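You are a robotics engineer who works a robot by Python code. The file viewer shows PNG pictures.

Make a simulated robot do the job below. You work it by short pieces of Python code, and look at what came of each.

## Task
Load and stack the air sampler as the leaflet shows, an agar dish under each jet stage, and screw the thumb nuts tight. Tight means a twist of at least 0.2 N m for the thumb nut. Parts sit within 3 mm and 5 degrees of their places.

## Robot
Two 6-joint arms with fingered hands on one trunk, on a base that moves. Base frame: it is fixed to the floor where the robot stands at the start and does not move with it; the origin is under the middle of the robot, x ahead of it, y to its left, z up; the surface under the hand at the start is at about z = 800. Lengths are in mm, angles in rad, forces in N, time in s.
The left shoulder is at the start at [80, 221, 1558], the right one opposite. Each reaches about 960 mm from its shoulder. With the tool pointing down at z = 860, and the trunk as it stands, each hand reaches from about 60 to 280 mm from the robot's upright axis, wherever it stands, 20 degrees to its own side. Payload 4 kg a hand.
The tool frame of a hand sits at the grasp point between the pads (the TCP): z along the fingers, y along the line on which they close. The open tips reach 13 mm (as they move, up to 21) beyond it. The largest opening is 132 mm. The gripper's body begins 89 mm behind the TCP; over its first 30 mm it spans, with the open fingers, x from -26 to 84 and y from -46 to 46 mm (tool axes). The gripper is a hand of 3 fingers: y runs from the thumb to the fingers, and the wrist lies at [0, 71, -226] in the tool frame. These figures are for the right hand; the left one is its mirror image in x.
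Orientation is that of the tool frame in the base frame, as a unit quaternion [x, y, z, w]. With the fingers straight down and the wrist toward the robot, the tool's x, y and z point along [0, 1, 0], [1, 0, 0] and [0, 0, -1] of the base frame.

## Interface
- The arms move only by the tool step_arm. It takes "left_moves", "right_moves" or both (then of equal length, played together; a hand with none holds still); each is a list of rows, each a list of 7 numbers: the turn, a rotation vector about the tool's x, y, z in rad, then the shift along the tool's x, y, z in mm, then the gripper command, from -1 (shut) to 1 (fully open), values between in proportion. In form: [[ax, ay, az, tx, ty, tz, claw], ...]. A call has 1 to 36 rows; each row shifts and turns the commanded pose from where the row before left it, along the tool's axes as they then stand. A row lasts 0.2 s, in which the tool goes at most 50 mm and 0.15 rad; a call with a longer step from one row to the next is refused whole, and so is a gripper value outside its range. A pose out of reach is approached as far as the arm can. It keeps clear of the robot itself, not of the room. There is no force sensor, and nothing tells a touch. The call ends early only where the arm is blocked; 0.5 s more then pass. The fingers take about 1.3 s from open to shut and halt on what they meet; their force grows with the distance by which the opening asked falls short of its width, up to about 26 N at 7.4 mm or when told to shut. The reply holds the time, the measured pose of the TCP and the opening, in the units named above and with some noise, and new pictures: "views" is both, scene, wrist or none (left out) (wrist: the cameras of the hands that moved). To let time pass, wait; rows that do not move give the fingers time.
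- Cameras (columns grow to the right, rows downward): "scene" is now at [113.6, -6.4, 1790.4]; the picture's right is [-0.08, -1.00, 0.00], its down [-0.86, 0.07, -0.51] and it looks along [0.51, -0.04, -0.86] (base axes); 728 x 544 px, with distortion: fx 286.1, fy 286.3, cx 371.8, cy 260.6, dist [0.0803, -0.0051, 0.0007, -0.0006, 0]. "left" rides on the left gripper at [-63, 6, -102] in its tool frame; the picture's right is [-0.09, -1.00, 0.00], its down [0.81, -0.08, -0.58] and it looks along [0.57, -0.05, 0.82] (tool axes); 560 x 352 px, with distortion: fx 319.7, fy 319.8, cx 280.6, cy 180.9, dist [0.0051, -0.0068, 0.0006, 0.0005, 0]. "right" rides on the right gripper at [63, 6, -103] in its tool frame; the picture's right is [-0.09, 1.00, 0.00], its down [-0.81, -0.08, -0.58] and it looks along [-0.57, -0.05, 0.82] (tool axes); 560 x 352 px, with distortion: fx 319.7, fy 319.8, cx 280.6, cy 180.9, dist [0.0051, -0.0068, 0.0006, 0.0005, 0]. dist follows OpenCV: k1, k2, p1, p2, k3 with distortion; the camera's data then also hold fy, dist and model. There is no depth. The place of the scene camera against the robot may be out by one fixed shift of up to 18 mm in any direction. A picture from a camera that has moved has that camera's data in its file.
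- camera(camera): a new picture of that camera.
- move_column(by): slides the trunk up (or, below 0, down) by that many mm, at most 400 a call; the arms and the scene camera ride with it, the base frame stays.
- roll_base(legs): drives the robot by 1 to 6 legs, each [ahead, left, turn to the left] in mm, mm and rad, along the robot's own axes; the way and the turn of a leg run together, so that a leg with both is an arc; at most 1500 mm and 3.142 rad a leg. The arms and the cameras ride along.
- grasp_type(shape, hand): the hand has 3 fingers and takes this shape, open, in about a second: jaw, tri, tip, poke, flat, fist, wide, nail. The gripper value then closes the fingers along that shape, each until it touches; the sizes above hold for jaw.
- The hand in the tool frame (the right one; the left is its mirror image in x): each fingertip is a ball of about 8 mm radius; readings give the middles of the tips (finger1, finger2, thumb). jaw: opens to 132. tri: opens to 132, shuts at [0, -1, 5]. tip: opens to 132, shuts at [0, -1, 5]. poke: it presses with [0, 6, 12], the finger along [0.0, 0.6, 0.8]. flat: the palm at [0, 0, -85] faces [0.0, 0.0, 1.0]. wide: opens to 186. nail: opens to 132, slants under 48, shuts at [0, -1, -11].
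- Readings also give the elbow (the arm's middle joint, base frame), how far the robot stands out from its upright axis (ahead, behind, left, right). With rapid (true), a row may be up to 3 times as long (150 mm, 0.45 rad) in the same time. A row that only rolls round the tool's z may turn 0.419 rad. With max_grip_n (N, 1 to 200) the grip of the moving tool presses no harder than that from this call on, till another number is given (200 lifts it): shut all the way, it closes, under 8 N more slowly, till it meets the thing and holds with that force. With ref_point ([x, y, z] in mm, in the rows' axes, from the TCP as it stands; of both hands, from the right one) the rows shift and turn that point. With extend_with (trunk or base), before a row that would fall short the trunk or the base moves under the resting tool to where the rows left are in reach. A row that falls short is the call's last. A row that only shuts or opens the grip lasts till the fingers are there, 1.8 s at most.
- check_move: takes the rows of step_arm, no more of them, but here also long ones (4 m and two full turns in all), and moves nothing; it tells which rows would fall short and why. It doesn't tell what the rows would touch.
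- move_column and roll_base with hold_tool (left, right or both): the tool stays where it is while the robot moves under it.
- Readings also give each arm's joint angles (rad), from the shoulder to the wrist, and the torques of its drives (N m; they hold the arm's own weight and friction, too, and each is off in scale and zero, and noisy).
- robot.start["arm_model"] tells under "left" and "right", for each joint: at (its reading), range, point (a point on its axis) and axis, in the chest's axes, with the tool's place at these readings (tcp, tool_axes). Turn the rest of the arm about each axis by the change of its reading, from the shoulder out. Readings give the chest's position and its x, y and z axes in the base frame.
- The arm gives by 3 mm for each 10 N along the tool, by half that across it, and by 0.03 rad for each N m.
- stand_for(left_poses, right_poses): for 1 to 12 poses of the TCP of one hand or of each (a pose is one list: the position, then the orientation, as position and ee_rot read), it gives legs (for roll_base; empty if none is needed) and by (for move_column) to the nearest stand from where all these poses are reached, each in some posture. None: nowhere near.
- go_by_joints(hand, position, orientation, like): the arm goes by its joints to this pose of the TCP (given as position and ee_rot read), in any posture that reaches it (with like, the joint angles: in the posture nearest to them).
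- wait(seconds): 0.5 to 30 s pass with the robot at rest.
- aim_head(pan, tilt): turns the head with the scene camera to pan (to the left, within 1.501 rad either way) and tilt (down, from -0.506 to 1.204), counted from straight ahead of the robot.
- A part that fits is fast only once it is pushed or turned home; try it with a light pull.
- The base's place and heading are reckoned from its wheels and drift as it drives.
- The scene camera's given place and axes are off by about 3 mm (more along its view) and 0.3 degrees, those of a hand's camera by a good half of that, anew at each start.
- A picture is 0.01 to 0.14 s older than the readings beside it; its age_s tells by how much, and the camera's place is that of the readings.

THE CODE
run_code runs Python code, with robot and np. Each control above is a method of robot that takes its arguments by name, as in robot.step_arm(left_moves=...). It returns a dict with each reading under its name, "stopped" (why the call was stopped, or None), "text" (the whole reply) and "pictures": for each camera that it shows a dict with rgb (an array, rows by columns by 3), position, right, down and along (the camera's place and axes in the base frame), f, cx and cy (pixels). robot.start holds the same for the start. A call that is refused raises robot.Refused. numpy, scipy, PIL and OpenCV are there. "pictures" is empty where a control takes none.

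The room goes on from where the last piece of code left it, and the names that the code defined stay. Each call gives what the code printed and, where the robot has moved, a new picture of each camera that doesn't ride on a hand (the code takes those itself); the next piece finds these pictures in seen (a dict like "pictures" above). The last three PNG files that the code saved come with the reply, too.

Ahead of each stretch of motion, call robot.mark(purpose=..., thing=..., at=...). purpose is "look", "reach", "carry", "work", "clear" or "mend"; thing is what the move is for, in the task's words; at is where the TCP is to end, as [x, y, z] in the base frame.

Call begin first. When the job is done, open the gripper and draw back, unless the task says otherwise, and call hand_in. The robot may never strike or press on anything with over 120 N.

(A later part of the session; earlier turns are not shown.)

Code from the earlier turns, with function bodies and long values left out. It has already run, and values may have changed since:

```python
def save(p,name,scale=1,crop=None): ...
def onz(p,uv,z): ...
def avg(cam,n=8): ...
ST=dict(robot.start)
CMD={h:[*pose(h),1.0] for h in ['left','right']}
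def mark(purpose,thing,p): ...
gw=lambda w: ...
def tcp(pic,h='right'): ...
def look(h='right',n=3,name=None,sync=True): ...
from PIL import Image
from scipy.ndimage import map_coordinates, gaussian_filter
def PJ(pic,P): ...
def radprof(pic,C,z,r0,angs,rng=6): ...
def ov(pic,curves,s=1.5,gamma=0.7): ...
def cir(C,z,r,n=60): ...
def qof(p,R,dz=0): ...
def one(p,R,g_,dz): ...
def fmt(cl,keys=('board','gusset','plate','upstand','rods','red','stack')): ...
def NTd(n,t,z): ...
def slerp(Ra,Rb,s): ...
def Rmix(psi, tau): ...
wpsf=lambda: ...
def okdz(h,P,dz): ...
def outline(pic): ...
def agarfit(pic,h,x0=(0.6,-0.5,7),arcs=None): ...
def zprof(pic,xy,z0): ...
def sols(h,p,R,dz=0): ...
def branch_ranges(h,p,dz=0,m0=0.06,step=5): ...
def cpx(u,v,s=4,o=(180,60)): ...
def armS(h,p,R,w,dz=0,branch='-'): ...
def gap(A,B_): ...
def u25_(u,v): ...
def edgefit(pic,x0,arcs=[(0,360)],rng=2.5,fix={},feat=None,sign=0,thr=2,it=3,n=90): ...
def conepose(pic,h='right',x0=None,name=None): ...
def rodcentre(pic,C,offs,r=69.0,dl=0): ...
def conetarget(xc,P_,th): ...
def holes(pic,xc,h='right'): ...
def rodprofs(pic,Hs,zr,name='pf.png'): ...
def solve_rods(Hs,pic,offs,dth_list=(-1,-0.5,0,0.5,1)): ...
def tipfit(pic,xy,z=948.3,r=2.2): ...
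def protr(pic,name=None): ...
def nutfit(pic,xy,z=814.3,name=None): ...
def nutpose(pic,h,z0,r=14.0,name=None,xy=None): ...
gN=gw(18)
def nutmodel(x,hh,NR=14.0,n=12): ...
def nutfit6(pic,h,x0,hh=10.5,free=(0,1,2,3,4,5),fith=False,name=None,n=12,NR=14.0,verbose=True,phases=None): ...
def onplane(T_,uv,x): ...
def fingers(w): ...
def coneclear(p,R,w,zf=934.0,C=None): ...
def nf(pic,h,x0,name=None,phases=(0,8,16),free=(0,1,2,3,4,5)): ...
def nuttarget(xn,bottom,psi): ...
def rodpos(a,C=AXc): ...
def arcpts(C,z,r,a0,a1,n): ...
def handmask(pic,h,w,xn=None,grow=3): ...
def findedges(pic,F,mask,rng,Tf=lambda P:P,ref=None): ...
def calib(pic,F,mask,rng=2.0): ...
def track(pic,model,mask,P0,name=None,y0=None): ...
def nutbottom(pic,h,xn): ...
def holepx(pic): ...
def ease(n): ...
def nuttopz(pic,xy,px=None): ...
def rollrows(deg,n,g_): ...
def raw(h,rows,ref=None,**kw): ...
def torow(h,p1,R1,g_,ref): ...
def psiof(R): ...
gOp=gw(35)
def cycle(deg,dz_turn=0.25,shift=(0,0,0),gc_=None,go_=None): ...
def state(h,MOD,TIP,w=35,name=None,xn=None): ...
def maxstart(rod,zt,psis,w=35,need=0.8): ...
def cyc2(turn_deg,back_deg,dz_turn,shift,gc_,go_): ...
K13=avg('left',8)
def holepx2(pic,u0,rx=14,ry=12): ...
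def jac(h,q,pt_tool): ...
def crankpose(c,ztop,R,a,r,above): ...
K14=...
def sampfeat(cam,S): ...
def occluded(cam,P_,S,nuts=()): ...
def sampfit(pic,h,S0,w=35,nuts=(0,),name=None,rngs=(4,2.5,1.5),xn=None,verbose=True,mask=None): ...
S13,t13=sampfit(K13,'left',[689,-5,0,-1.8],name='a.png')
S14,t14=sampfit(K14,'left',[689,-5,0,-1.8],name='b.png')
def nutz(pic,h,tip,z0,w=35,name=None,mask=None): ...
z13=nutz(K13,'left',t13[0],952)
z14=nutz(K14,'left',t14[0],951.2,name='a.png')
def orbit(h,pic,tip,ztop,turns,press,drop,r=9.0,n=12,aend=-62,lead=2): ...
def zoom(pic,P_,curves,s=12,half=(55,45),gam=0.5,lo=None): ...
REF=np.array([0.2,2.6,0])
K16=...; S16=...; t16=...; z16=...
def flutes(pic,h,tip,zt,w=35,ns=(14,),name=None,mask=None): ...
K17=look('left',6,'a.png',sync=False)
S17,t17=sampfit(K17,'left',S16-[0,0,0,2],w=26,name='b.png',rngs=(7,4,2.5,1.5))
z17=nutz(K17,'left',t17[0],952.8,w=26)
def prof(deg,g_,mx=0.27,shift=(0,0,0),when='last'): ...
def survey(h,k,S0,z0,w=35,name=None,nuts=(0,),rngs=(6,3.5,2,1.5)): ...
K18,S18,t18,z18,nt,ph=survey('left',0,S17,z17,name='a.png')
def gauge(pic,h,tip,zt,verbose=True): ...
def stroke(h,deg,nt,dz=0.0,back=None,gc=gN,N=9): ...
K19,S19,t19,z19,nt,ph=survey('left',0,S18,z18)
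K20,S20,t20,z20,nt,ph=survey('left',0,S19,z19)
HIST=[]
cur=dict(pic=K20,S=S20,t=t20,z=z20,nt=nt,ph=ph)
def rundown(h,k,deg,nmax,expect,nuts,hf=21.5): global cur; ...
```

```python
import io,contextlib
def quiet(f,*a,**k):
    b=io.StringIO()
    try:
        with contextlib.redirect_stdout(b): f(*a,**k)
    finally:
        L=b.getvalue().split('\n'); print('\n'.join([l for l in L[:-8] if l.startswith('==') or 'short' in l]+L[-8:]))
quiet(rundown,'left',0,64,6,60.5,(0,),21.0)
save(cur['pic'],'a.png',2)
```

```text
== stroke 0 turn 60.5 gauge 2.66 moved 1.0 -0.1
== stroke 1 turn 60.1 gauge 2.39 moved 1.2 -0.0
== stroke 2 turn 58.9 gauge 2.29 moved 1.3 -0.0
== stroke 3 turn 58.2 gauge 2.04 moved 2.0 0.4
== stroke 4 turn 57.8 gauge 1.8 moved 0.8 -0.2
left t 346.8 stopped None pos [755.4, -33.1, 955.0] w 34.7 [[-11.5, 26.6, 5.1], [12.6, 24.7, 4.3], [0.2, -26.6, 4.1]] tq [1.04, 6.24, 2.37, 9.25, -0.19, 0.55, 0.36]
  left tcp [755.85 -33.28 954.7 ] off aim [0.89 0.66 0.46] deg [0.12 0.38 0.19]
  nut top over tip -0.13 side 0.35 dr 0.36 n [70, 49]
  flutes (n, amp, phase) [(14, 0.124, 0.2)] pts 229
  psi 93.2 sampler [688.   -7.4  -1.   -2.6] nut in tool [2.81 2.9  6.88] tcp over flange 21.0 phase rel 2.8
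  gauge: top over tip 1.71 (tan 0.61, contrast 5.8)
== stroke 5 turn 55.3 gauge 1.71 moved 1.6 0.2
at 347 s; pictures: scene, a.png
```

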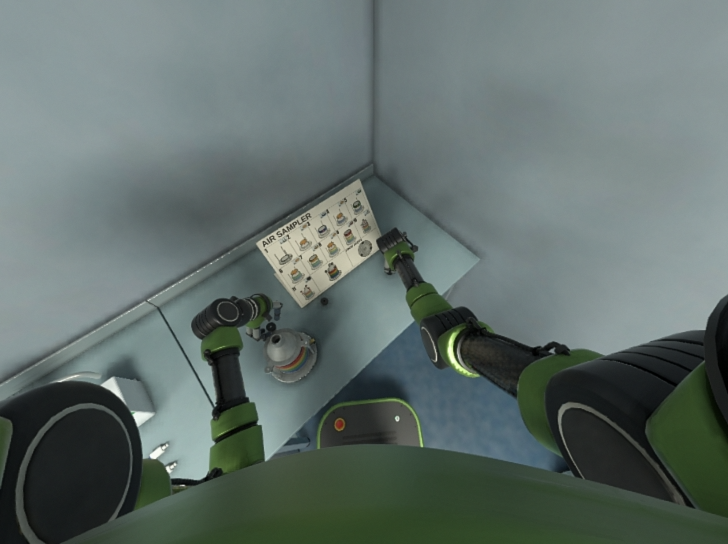

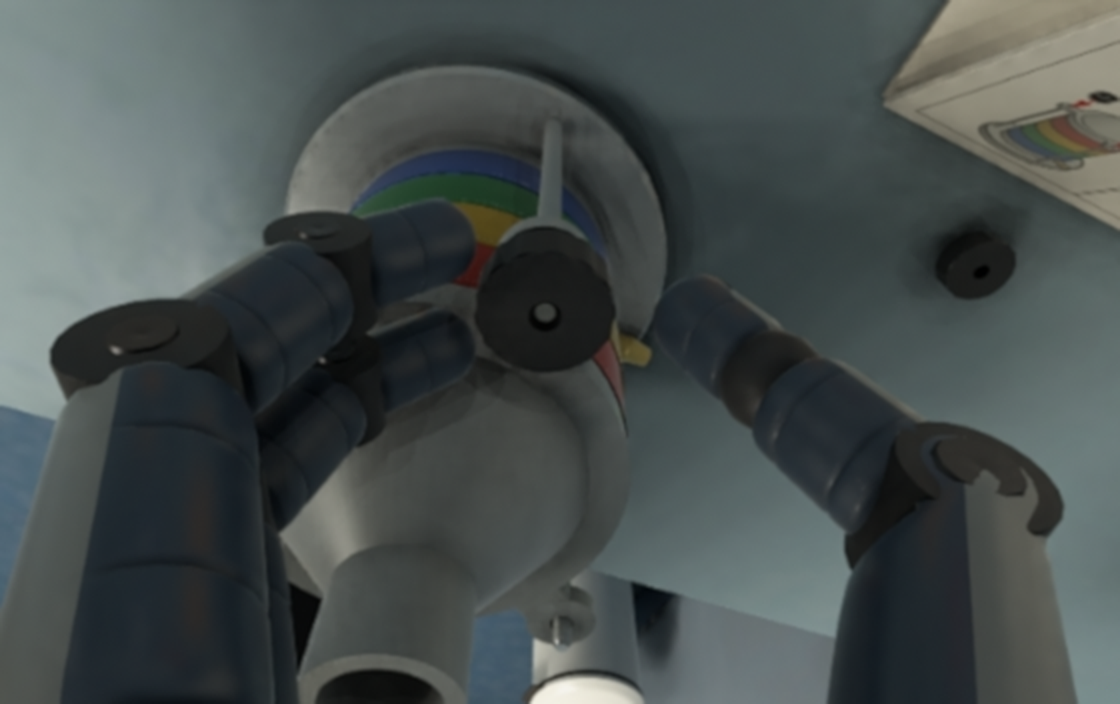

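```python
def survey(h,k,S0,z0,w=35,name=None,nuts=(0,),rngs=(6,3.5,2,1.5),zt=948.3):
    pic=look(h,8,name,sync=False); return analyse(pic,h,k,S0,z0,w,nuts,rngs,zt)
def analyse(pic,h,k,S0,z0,w=35,nuts=(0,),rngs=(6,3.5,2,1.5),zt=948.3):
    S0=np.array(S0,float); S0[2]=zt-948.3
    S_,t_=sampfit(pic,h,S0,w=w,nuts=nuts,rngs=rngs,verbose=False); T=t_[k].copy(); T[2]=zt; z_=z0
    of=edgefit(pic,[T[0],T[1],z_,3.25],[(0,360)],7,{2:z_,3:3.25},sign=1,n=40,it=2,thr=1)[0]; T[:2]=of[:2]
    g=gauge(pic,h,T,z_,False); cam=np.array(pic['position']); d=T[:2]-cam[:2]; a=np.degrees(np.arctan2(d[1],d[0]))
    hf=edgefit(pic,[T[0],T[1],z_,3.25],[(a-105,a+105)],2.5,{2:z_,3:3.25},sign=1,n=60,thr=1)[0]
    z_=zt+float(np.clip(g,-2,8)); T[:2]=onz(pic,PJ(pic,[hf[:3]]),z_)[0][:2]; t_[k]=T
    ph=flutes(pic,h,T,z_,w)[0][2]; p,R=tcp(pic,h); nt=R.T@(np.r_[T[:2],z_]-p)
    print('  psi',round(psiof(R),1),'sampler',np.round(S_,1),'nut',np.round(T[:2],1),'in tool',np.round(nt,2),'tcp over flange',round(p[2]-zt+14.3,1),'gauge',round(g,2),'phase',round(ph,1))
    return pic,S_,t_,z_,nt,ph
for k_,S_,z_ in [(K18,S18,952.5),(K19,S19,952.5),(K20,S20,952.2),(cur['pic'],cur['S'],950)]: o=analyse(k_,'left',0,S_,z_)
cur=dict(zip(['pic','S','t','z','nt','ph'],o))
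Image.fromarray(zoom(cur['pic'],cur['t'][0]-[0,0,3],[(cir(cur['t'][0],cur['z'],13.35),(255,0,0)),(cir(cur['t'][0],cur['z'],3.25,20),(255,255,0))],s=10,half=(52,48),lo=(0.1,0.65))).save('a.png')
```

```text
flutes (n, amp, phase) [(14, 0.155, 1.3)] pts 236
  psi 92.8 sampler [689.3  -7.4  -0.4  -2.8] nut [753.7 -30.8] in tool [0.48 1.63 3.13] tcp over flange 21.6 gauge 4.2 phase 1.3
  flutes (n, amp, phase) [(14, 0.171, 19.0)] pts 234
  psi 93.1 sampler [688.3  -6.7   0.1  -2.8] nut [752.6 -30.1] in tool [-0.64  2.54  3.6 ] tcp over flange 22.2 gauge 4.33 phase 19.0
  flutes (n, amp, phase) [(14, 0.123, 10.4)] pts 229
  psi 92.8 sampler [689.1  -7.6  -0.1  -2.8] nut [753.1 -31.1] in tool [1.08 2.62 2.89] tcp over flange 21.1 gauge 3.89 phase 10.4
  flutes (n, amp, phase) [(14, 0.134, 25.6)] pts 240
  psi 93.2 sampler [688.   -7.4  -1.   -2.6] nut [754.  -30.1] in tool [1.62 3.27 4.78] tcp over flange 20.7 gauge 1.63 phase 25.6
at 347 s; pictures: a.png
```

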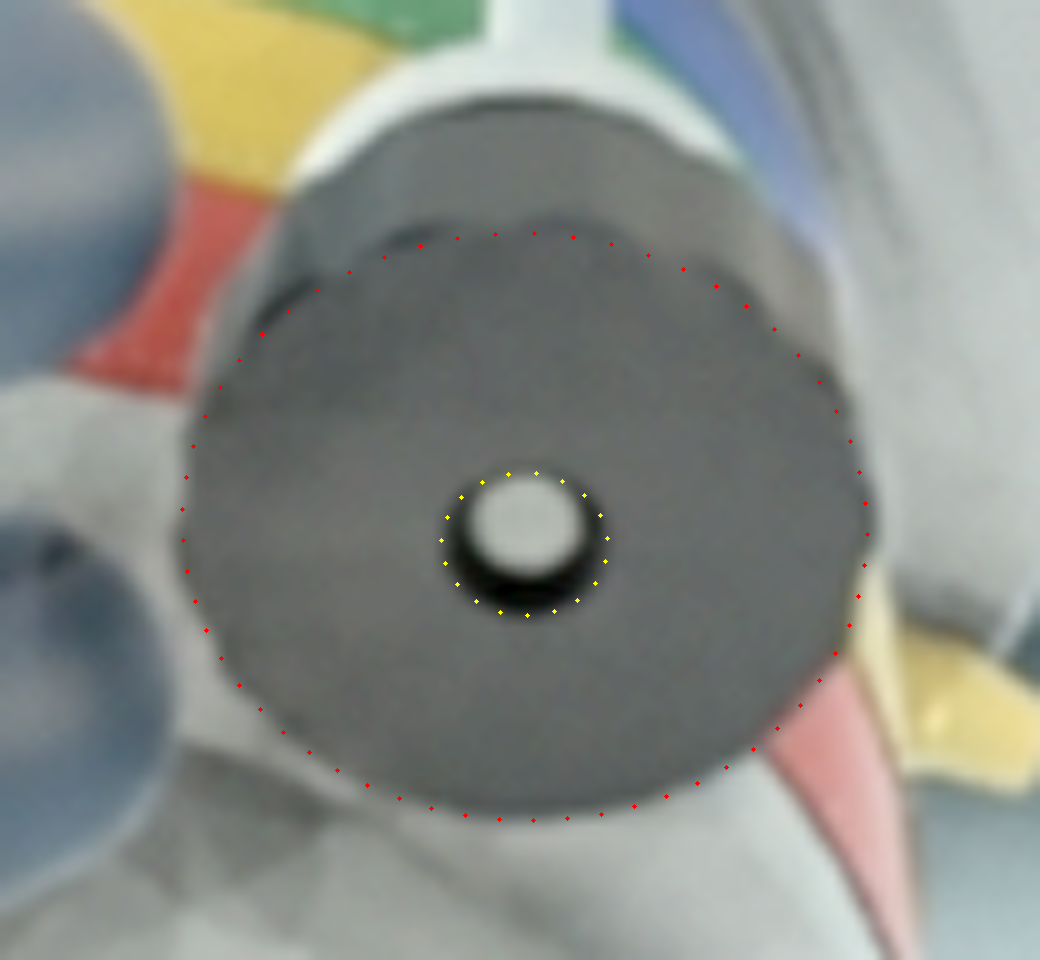

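```python
def rundown(h,k,deg,nmax,expect,nuts,hf=21.0,tol=6,zt=948.3):
    global cur
    for i in range(nmax):
        p,R=tcp(cur['pic'],h); hh=p[2]-zt+14.3
        stroke(h,deg,cur['nt']-[0.4*(1 if h=='left' else -1),0,0],float(np.clip((hh-hf)*0.4,-0.6,0.6)))
        o=dict(zip(['pic','S','t','z','nt','ph'],survey(h,k,cur['S'],cur['z'],nuts=nuts,zt=zt))); S_=o['S']
        P_=360/14; d=((cur['ph']-cur['S'][3])-(o['ph']-S_[3])-expect+P_/2)%P_-P_/2; mv=np.hypot(*(S_-cur['S'])[:2]); dy=S_[3]-cur['S'][3]
        cur=o; HIST.append((h,k,round(expect+d,1),round(o['z']-zt,2),np.round(S_,1)))
        print('== stroke',i,'turn',round(expect+d,1),'gauge',round(o['z']-zt,2),'moved',round(mv,1),round(dy,1),'nut',np.round(o['nt'],1),'tq',ST[h+'_joint torques'][3:])
        if abs(d)>tol or mv>3.5 or abs(dy)>1.2 or np.abs(o['nt']-REF)[:2].max()>3.5: break
quiet(rundown,'left',0,64,4,59,(0,),20.2)
```

```text
== stroke 0 turn 58.0 gauge 1.47 moved 1.1 0.3 nut [1.7 3.8 4.5] tq [9.87, -0.18, 0.53, 0.29]
  psi 92.9 sampler [687.1  -8.7  -0.3  -2.4] nut [752.5 -30.8] in tool [0.75 1.57 5.22] tcp over flange 20.8 gauge 1.33 phase 8.2
== stroke 1 turn 62.5 gauge 1.33 moved 1.5 -0.1 nut [0.7 1.6 5.2] tq [9.5, -0.33, 0.46, 0.41]
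left t 361.7 stopped None pos [754.1, -34.0, 955.2] w 35.2 [[-12.1, 25.2, 5.1], [11.8, 24.7, 5.2], [0.0, -27.2, 3.7]] tq [0.26, 6.54, 1.7, 10.51, -0.17, 0.44, 0.47]
  left tcp [753.54 -33.66 954.03] off aim [0.07 0.24 0.27] deg [-0.05  0.39  0.17]
  flutes (n, amp, phase) [(14, 0.155, 6.4)] pts 234
  psi 93.2 sampler [688.6  -9.3  -0.1  -3.1] nut [753.4 -32.3] in tool [0.06 1.38 4.32] tcp over flange 20.0 gauge 1.41 phase 6.4
== stroke 2 turn 52.5 gauge 1.41 moved 1.6 -0.7 nut [0.1 1.4 4.3] tq [10.51, -0.17, 0.44, 0.47]
at 362 s; pictures: scene
```

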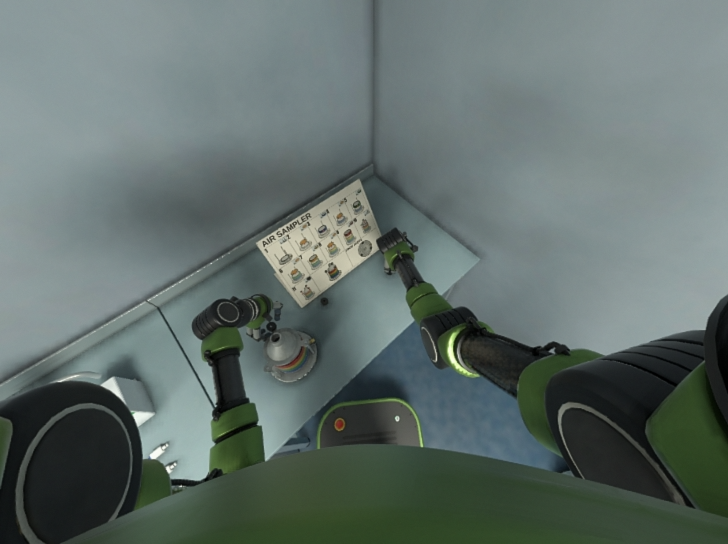

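```python
gT=gw(14); print('seated phase',cur['ph'],'yaw',cur['S'][3]); SEAT=cur
fix=(cur['nt']-REF)*[1,0.8,0]
rows=prof(21,gOp,shift=(fix[0]-0.3,fix[1],2.0),when='all')+[[0,0,0,0,0,0,gT]]+prof(14,gT,mx=0.08)
raw('left',rows,REF,max_grip_n=200)
o=survey('left',0,cur['S']-[0,0,0,1],cur['z'],w=22,name='a.png',rngs=(8,4,2.5,1.5)); T1=dict(zip(['pic','S','t','z','nt','ph'],o))
```

```text
seated phase 6.4 yaw -3.1369253041698966
left t 365.0 stopped None pos [752.3, -33.5, 952.3] w 20.5 [[-11.9, 16.9, 4.6], [11.7, 17.4, 4.1], [0.1, -16.2, 2.6]] tq [-0.05, 7.48, 2.63, 7.45, -0.28, -0.3, 0.18]
  left tcp [753.54 -33.17 952.23] off aim [1.25 1.45 0.47] deg [0.31 0.08 0.63]
  flutes (n, amp, phase) [(14, 0.11, 6.9)] pts 136
  psi 58.6 sampler [690.2  -6.9   1.5  -3.7] nut [754.2 -31.2] in tool [0.48 2.01 2.71] tcp over flange 18.2 gauge 1.23 phase 6.9
at 365 s; pictures: scene, a.png
```

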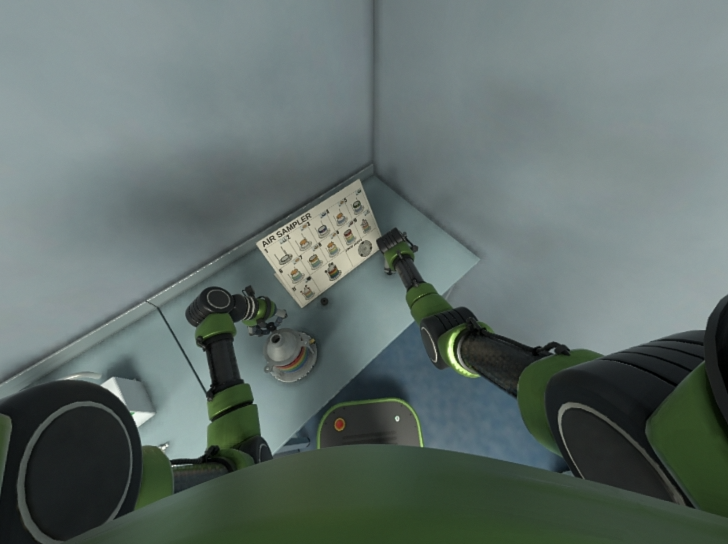

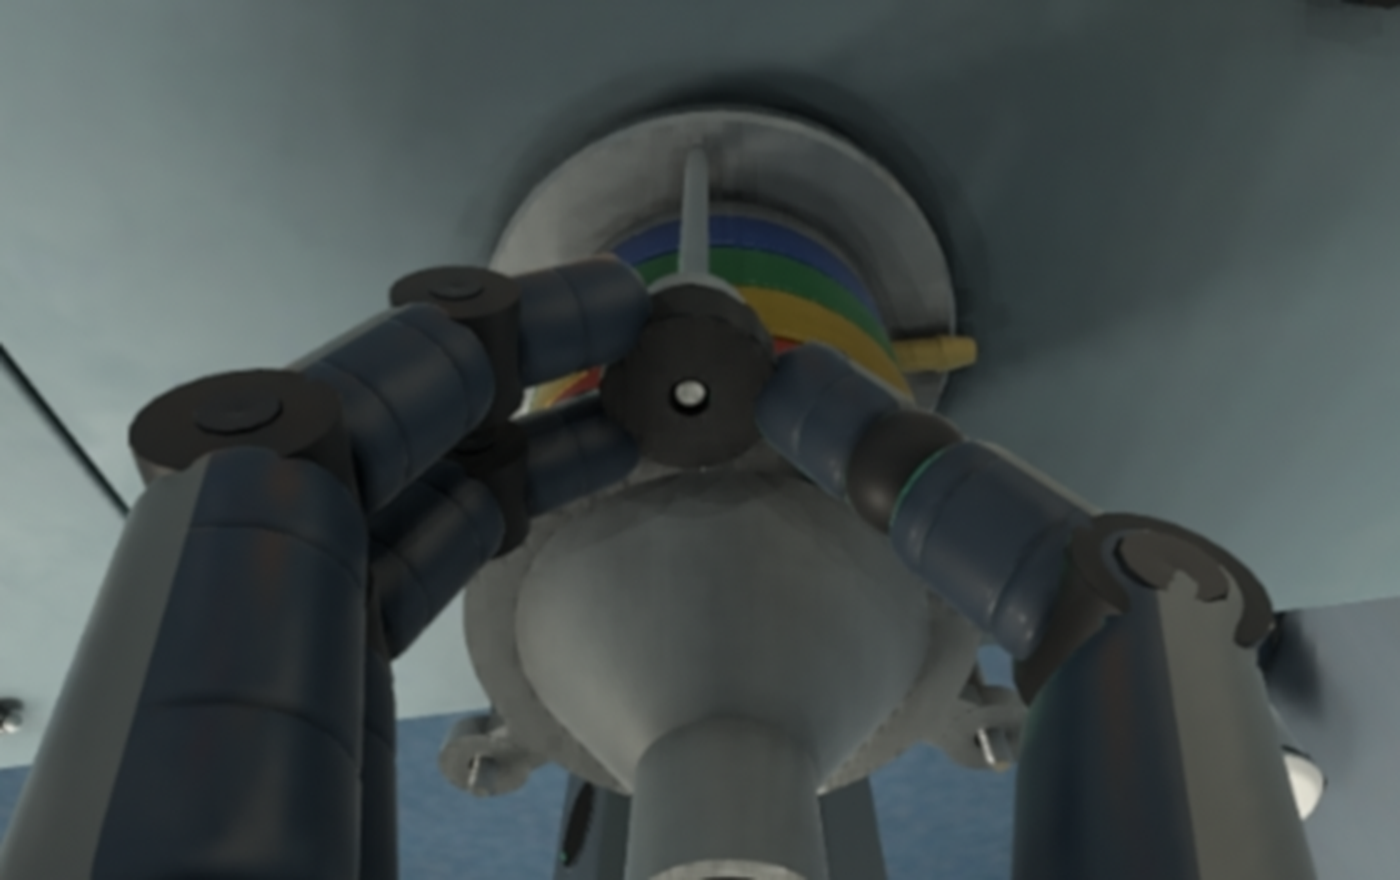

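```python
def ears(pic,S_,ks=(1,2),s=7):
    out=[]
    for k in ks:
        r_=rodpos(-16.9+120*k+S_[3],S_[:2]); T=np.r_[r_,948.3]
        u=PJ(pic,[T-[0,0,8]])[0]; hw=30
        t_=zoom(pic,T-[0,0,8],[(cir(T,934,10.7,24),(255,0,0)),(cir(T,948.3,3,10),(0,255,0))],s=s,half=(hw,hw),lo=(0.2,0.85)); T_=np.zeros((hw*2*s,hw*2*s,3),np.uint8); T_[:t_.shape[0],:t_.shape[1]]=t_; out.append(T_)
    return out
a_=ears(K16,S16)+ears(K20,S20,(2,))+ears(K17,S17,(1,)); b_=ears(T1['pic'],T1['S'])+ears(SEAT['pic'],SEAT['S'],(2,))+ears(K18,S18,(2,))
Image.fromarray(np.vstack([np.hstack(a_),np.hstack(b_)])).save('a.png')
sc=avg('scene',10); u=PJ(sc,[[689,-8,900]])[0]; save(sc,'b.png',10,(int(u[0])-50,int(u[1])-45,int(u[0])+50,int(u[1])+45))
save(SEAT['pic'],'c.png',2.5)
```

```text
at 365 s; pictures: a.png, b.png, c.png
```

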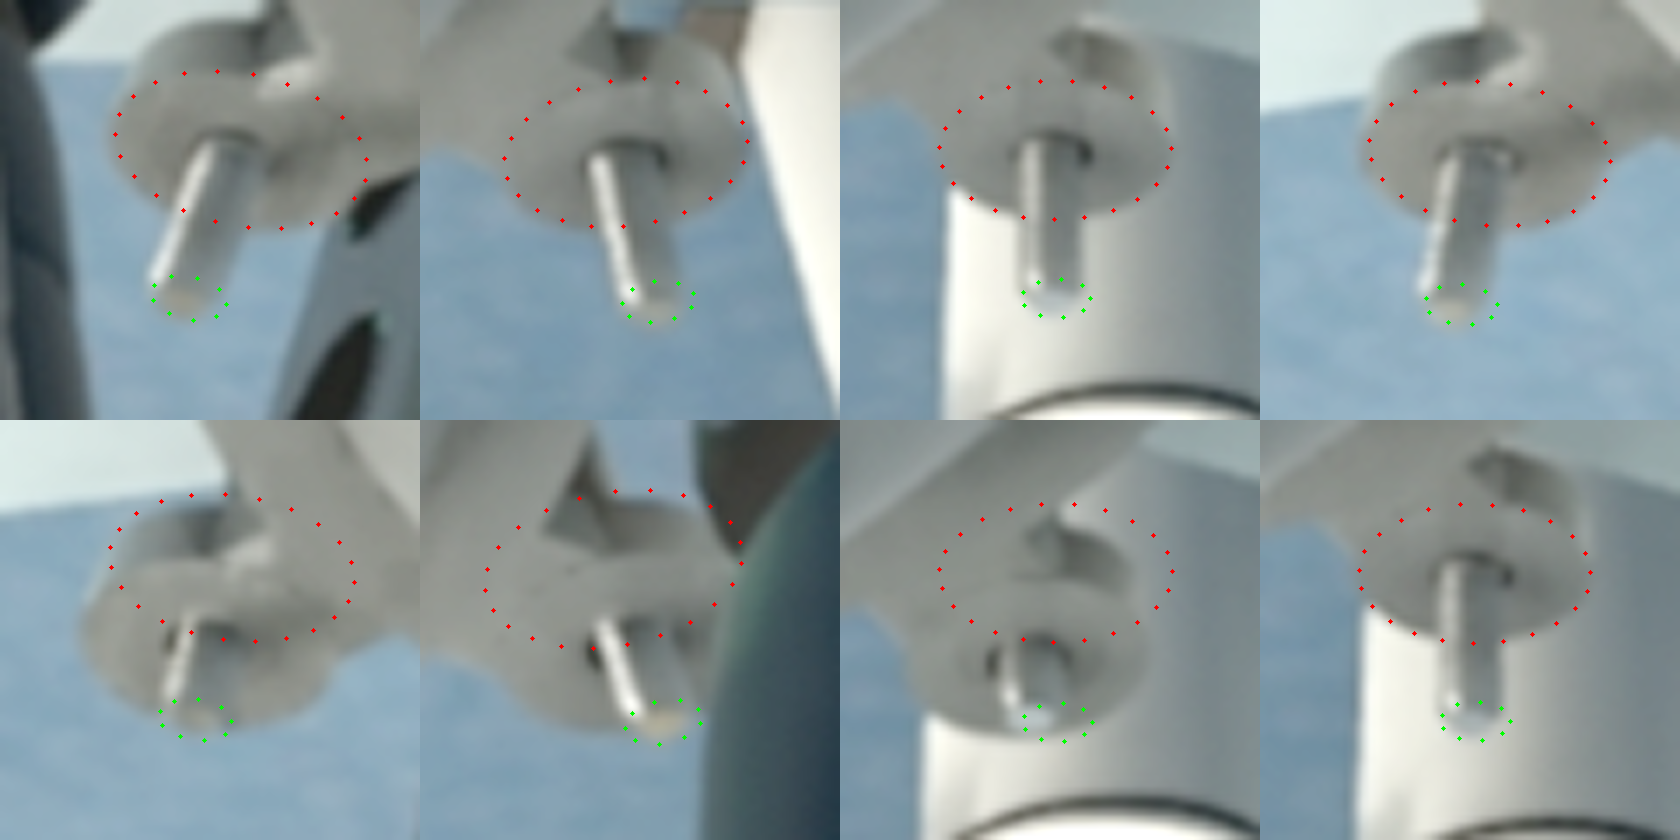

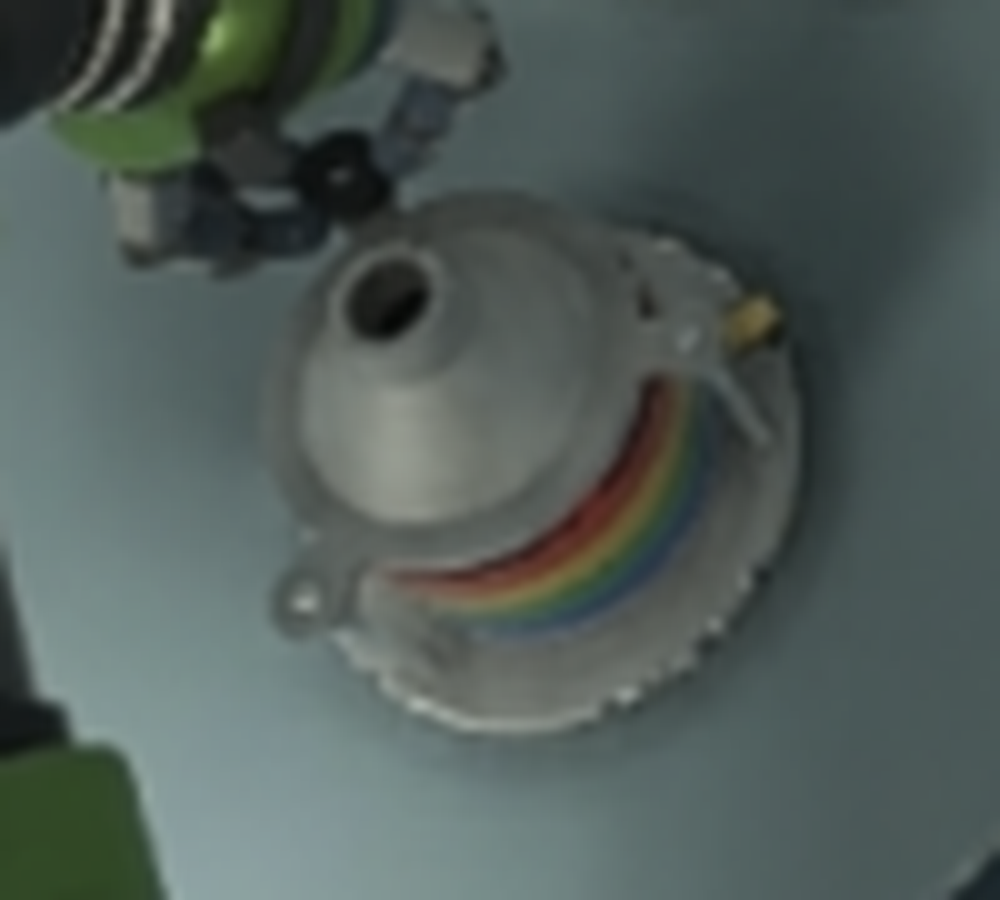

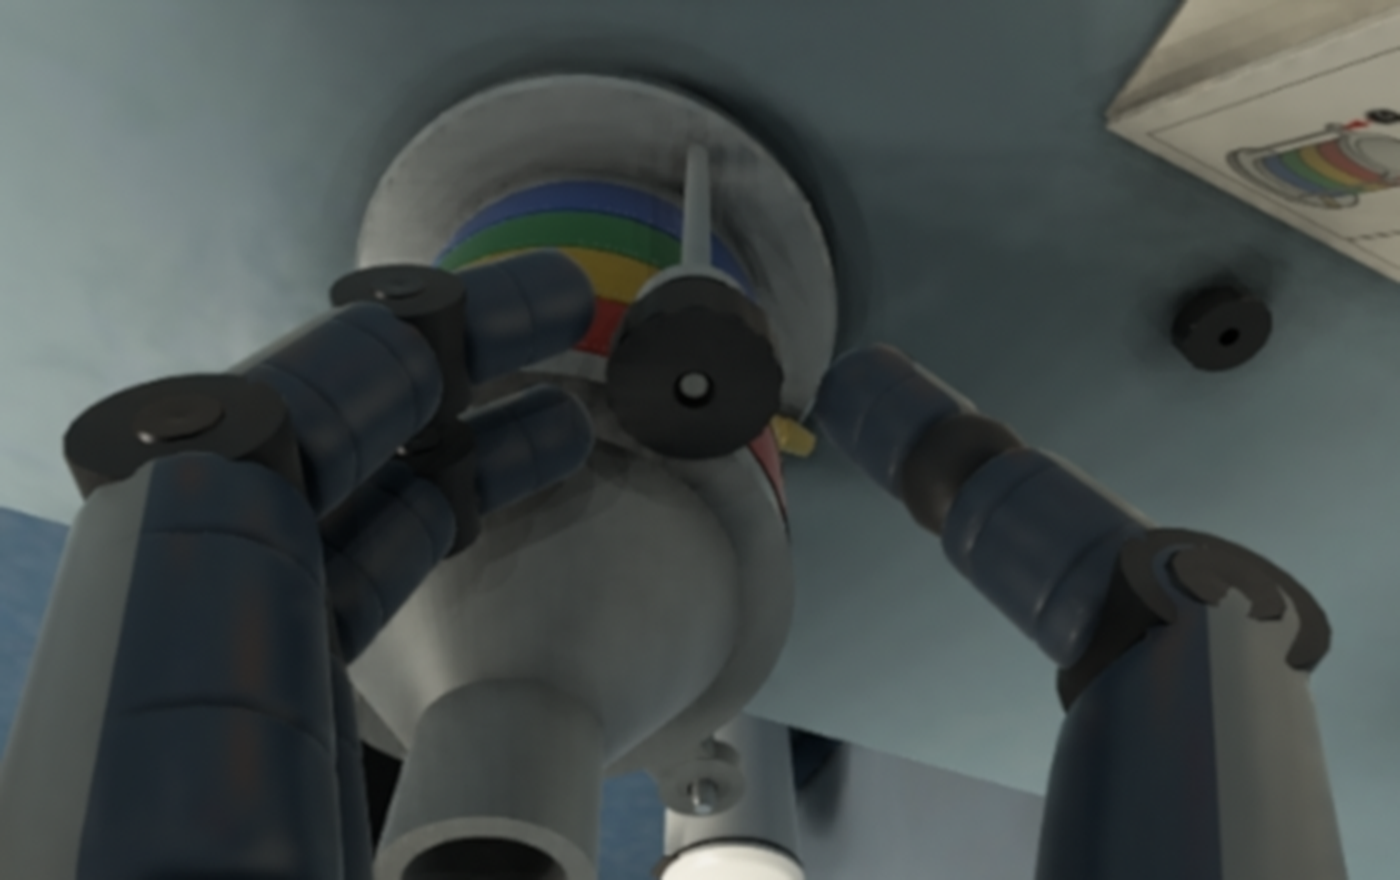

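```python
mark('mend','thumb nut',CMD['left'][0])
rows=prof(-35,gT,mx=0.2,shift=(0,0,-2),when='all')+[[0,0,0,0,0,0,gOp]]
raw('left',rows,REF)
def sv(h,k,nuts,**kw):
    global cur
    cur=dict(zip(['pic','S','t','z','nt','ph'],survey(h,k,cur['S'],cur['z'],nuts=nuts,**kw))); return cur
TILES=ears(K20,S20,(2,))+ears(SEAT['pic'],SEAT['S'],(2,))
sv('left',0,(0,)); TILES+=ears(cur['pic'],cur['S'],(2,)); Image.fromarray(np.hstack(TILES)).save('a.png')
```

```text
left t 367.1 stopped None pos [754.0, -33.5, 954.6] w 33.9 [[-12.0, 25.4, 4.9], [11.5, 25.1, 4.7], [-0.2, -26.3, 4.0]] tq [0.91, 6.83, 2.08, 9.01, -0.14, 0.49, 0.37]
  left tcp [752.6  -35.73 954.8 ] off aim [-1.23 -0.83  1.04] deg [ 0.04  0.09 -0.18]
  flutes (n, amp, phase) [(14, 0.137, 5.9)] pts 233
  psi 92.8 sampler [688.4 -10.7   0.7  -3.1] nut [752.6 -33.5] in tool [-0.08  2.25  5.14] tcp over flange 20.8 gauge 1.36 phase 5.9
at 367 s; pictures: scene, a.png
```

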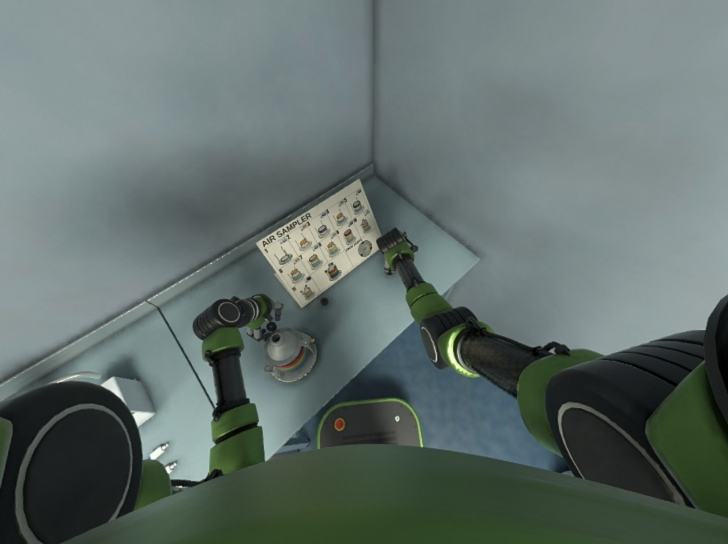

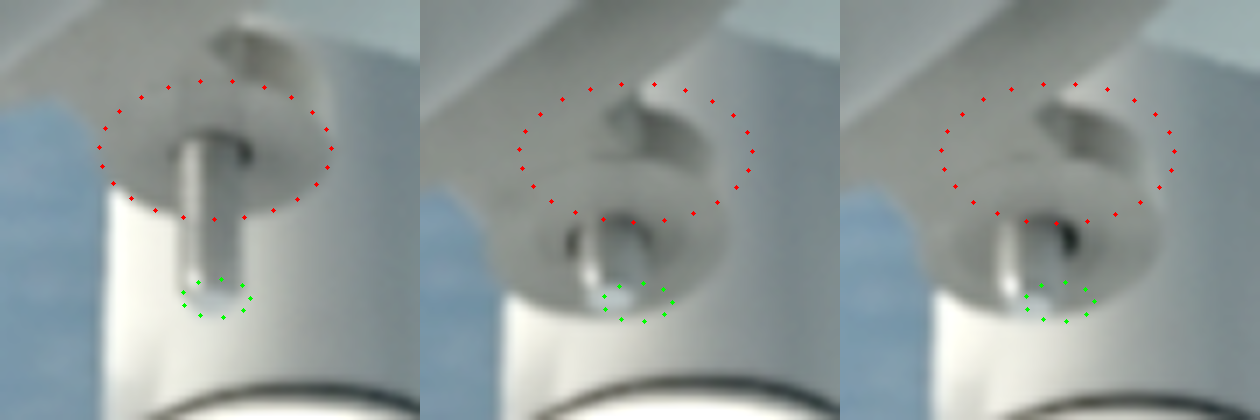

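```python
def unstroke(h,deg,nt,N=200,gc=gN,dz=0):
    fix=np.clip((nt-REF)[:2]*0.7,-2,2); fix[np.abs(fix)<0.5]=0
    rows=prof(deg,gOp,mx=0.3,shift=(fix[0],fix[1],dz),when='first')+[[0,0,0,0,0,0,gc]]+prof(-deg,gc)+[[0,0,0,0,0,0,gOp]]
    return raw(h,rows,REF,max_grip_n=N)
for i in range(2):
    unstroke('left',64,cur['nt']-[0.4,0,0]); sv('left',0,(0,)); TILES+=ears(cur['pic'],cur['S'],(2,))
Image.fromarray(np.hstack([TILES[0]]+TILES[-3:])).save('a.png')
```

```text
left t 371.6 stopped None pos [754.5, -33.2, 952.9] w 35.1 [[-12.4, 25.3, 5.3], [11.5, 25.1, 4.7], [-0.2, -26.3, 4.0]] tq [0.83, 6.55, 1.64, 9.79, -0.15, 0.48, 0.24]
  left tcp [753.89 -33.67 954.93] off aim [0.05 1.22 1.17] deg [0.16 0.24 0.06]
  flutes (n, amp, phase) [(14, 0.156, 15.6)] pts 236
  psi 93.1 sampler [687.2  -8.8  -0.7  -3.5] nut [752.8 -32.2] in tool [0.97 1.56 4.9 ] tcp over flange 20.9 gauge 1.74 phase 15.6
left t 376.8 stopped None pos [754.8, -33.9, 954.6] w 35.0 [[-12.4, 25.3, 5.3], [11.5, 25.1, 4.7], [-0.2, -26.3, 4.0]] tq [1.04, 6.18, 2.29, 9.97, -0.23, 0.47, 0.25]
  left tcp [754.06 -34.55 955.52] off aim [0.19 1.07 1.76] deg [ 0.32  0.06 -0.14]
  flutes (n, amp, phase) [(14, 0.146, 25.6)] pts 240
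  psi 92.9 sampler [689.7  -8.5   1.1  -3.5] nut [752.9 -32.2] in tool [1.07 2.34 5.39] tcp over flange 21.5 gauge 1.85 phase 25.6
at 377 s; pictures: scene, a.png
```

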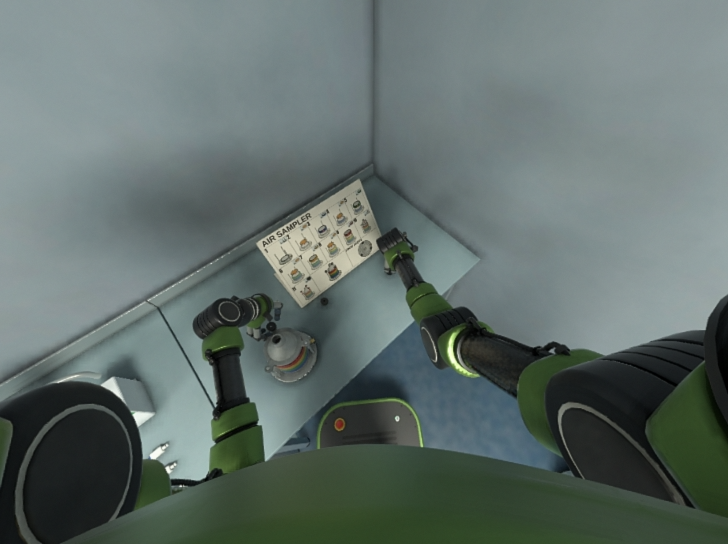

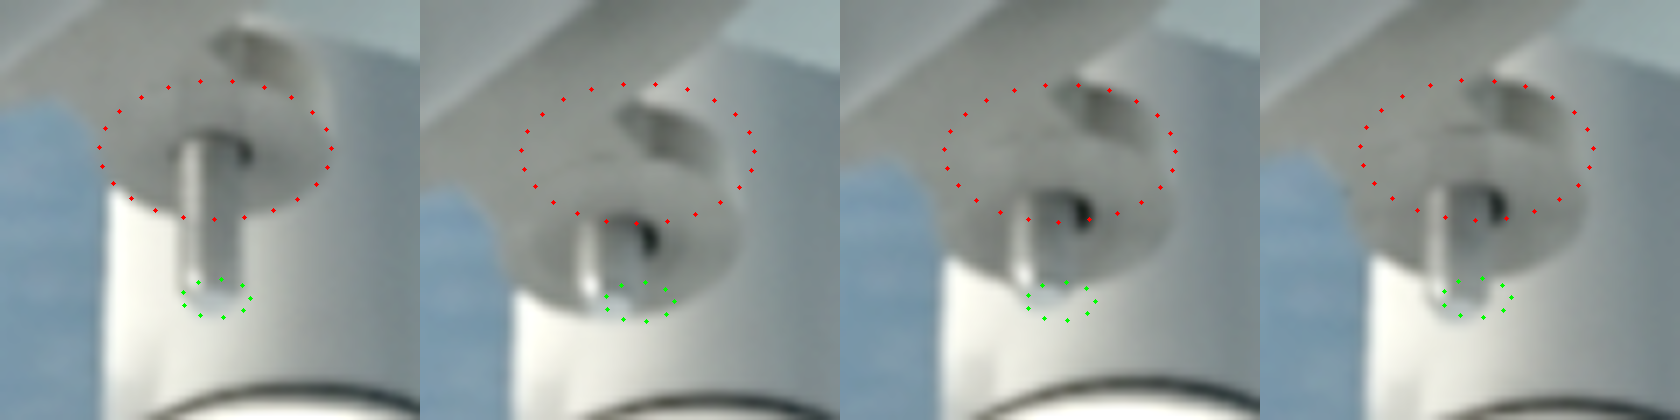

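```python
for i in range(2):
    unstroke('left',64,cur['nt']-[0.4,0,0],N=14); sv('left',0,(0,)); TILES+=ears(cur['pic'],cur['S'],(2,))
Image.fromarray(np.hstack([TILES[0]]+TILES[-3:])).save('a.png')
```

```text
left t 381.5 stopped None pos [752.4, -35.0, 954.9] w 33.7 [[-11.8, 26.4, 5.1], [11.5, 25.1, 4.7], [-0.2, -26.3, 4.0]] tq [0.74, 6.63, 1.67, 8.89, -0.25, 0.44, 0.27]
  left tcp [754.01 -35.4  954.38] off aim [0.14 0.23 0.62] deg [0.26 0.11 0.07]
  flutes (n, amp, phase) [(14, 0.163, 8.7)] pts 235
  psi 93.1 sampler [689.9  -8.4   0.2  -3.5] nut [753.6 -32.2] in tool [0.21 3.21 4.08] tcp over flange 20.4 gauge 2.01 phase 8.7
left t 386.0 stopped None pos [753.3, -34.1, 954.7] w 34.6 [[-11.9, 25.6, 5.0], [11.5, 25.1, 4.7], [-0.2, -26.3, 4.0]] tq [1.11, 7.3, 2.17, 9.27, -0.25, 0.43, 0.36]
  left tcp [753.73 -33.96 954.3 ] off aim [-0.15  1.67  0.54] deg [ 0.21  0.3  -0.24]
  flutes (n, amp, phase) [(14, 0.155, 19.2)] pts 238
  psi 92.8 sampler [690.1  -7.8  -0.6  -3.6] nut [754.3 -31.9] in tool [-0.73  2.05  3.65] tcp over flange 20.3 gauge 2.36 phase 19.2
at 386 s; pictures: scene, a.png
```

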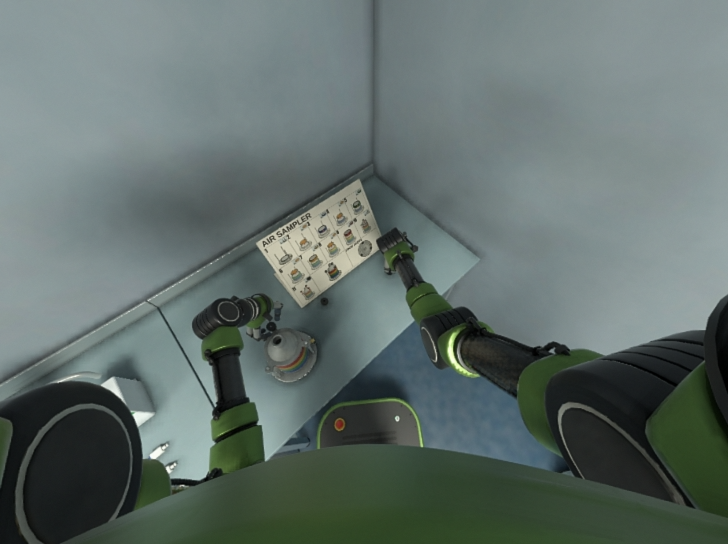

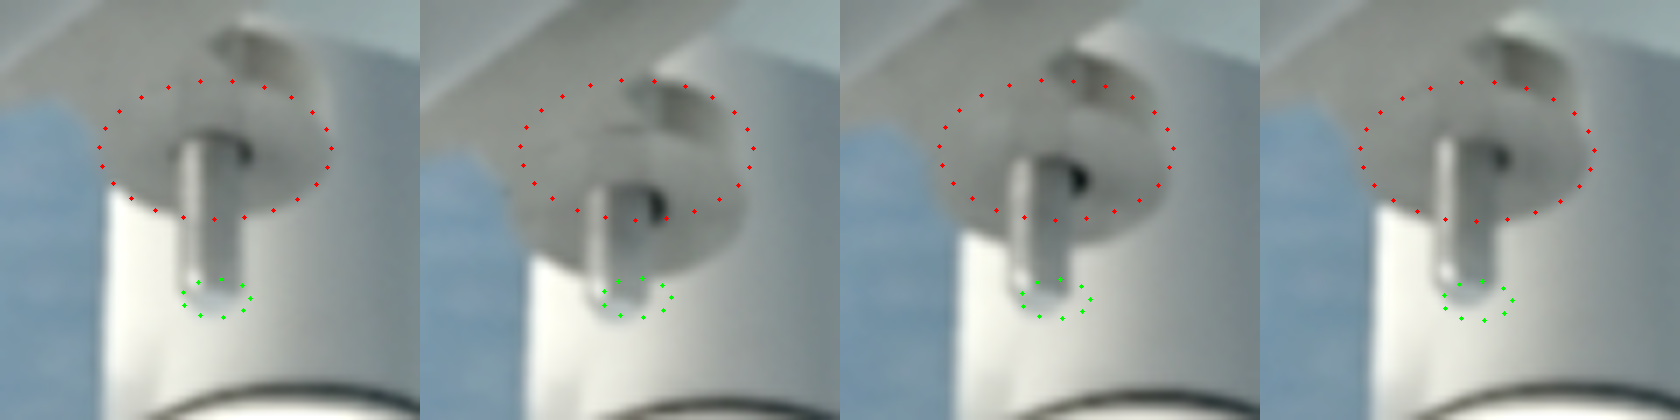

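```python
unstroke('left',48,cur['nt']-[0.4,0,0],N=14); sv('left',0,(0,),name='b.png'); TILES+=ears(cur['pic'],cur['S'],(2,))
Image.fromarray(np.hstack([TILES[0]]+TILES[-3:])).save('a.png')
SAMP=np.array([688.8,-8.3,0,-3.5]); RP=[rodpos(-16.9+120*k+SAMP[3],SAMP[:2]) for k in range(3)]; print(RP)
print(ST['chest position'],ST['trunk travel left (down, up)'])
for dz in (0,-25,-47,-70):
    print(dz,'R',branch_ranges('right',np.r_[RP[2],956],dz,step=3),'L',branch_ranges('right',np.r_[RP[1],956],dz,step=3),'n2',branch_ranges('right',[719.2,-218,814],dz),'n3',branch_ranges('right',[583.7,-457.4,814],dz),'F',branch_ranges('left',np.r_[RP[0],952],dz))
```

```text
left t 390.5 stopped None pos [756.7, -35.0, 955.6] w 33.9 [[-11.9, 25.6, 5.0], [11.5, 25.1, 4.7], [-0.2, -26.3, 4.0]] tq [0.7, 6.19, 2.53, 9.26, -0.19, 0.31, 0.28]
  left tcp [755.53 -34.48 954.69] off aim [0.73 1.1  0.93] deg [ 0.05  0.09 -0.1 ]
  flutes (n, amp, phase) [(14, 0.151, 11.1)] pts 237
  psi 92.9 sampler [689.8  -6.9  -0.4  -3.6] nut [754.1 -31. ] in tool [1.22 3.59 3.92] tcp over flange 20.7 gauge 2.48 phase 11.1
[array([753.47, -32.35]), array([677.29,  59.73]), array([635.63, -52.28])]
[297.1, 116.4, 1570.6] [-825.0, 15.0]
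0 R {'-': [(63, 174), (192, 303)], '+': [(63, 159), (207, 303)]} L {'-': [(39, 186), (204, 351)], '+': [(51, 171), (219, 342)]} n2 {} n3 {} F {'-': [(30, 125), (145, 245)], '+': [(30, 115), (160, 245)]}
-25 R {'-': [(72, 174), (192, 294)], '+': [(72, 159), (207, 294)]} L {'-': [(69, 186), (204, 321)], '+': [(69, 171), (219, 321)]} n2 {'-': [(130, 160), (170, 200)], '+': [(130, 155), (180, 200)]} n3 {'-': [(95, 130), (145, 180)], '+': [(95, 125), (150, 180)]} F {'-': [(35, 125), (145, 235)], '+': [(35, 110), (160, 235)]}
-47 R {'-': [(78, 174), (192, 288)], '+': [(78, 156), (210, 288)]} L {'-': [(78, 186), (204, 312)], '+': [(78, 168), (222, 312)]} n2 {'-': [(110, 160), (175, 220)], '+': [(110, 150), (180, 220)]} n3 {'-': [(75, 130), (145, 200)], '+': [(75, 120), (155, 200)]} F {'-': [(40, 125), (145, 230)], '+': [(40, 110), (160, 230)]}
-70 R {'-': [(81, 174), (195, 285)], '+': [(81, 156), (210, 285)]} L {'-': [(84, 186), (207, 306)], '+': [(84, 168), (222, 306)]} n2 {'-': [(95, 155), (175, 240)], '+': [(95, 145), (185, 240)]} n3 {'-': [(60, 130), (145, 215)], '+': [(60, 120), (155, 215)]} F {'-': [(45, 125), (145, 225)], '+': [(45, 110), (160, 225)]}
at 391 s; pictures: scene, b.png, a.png
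```

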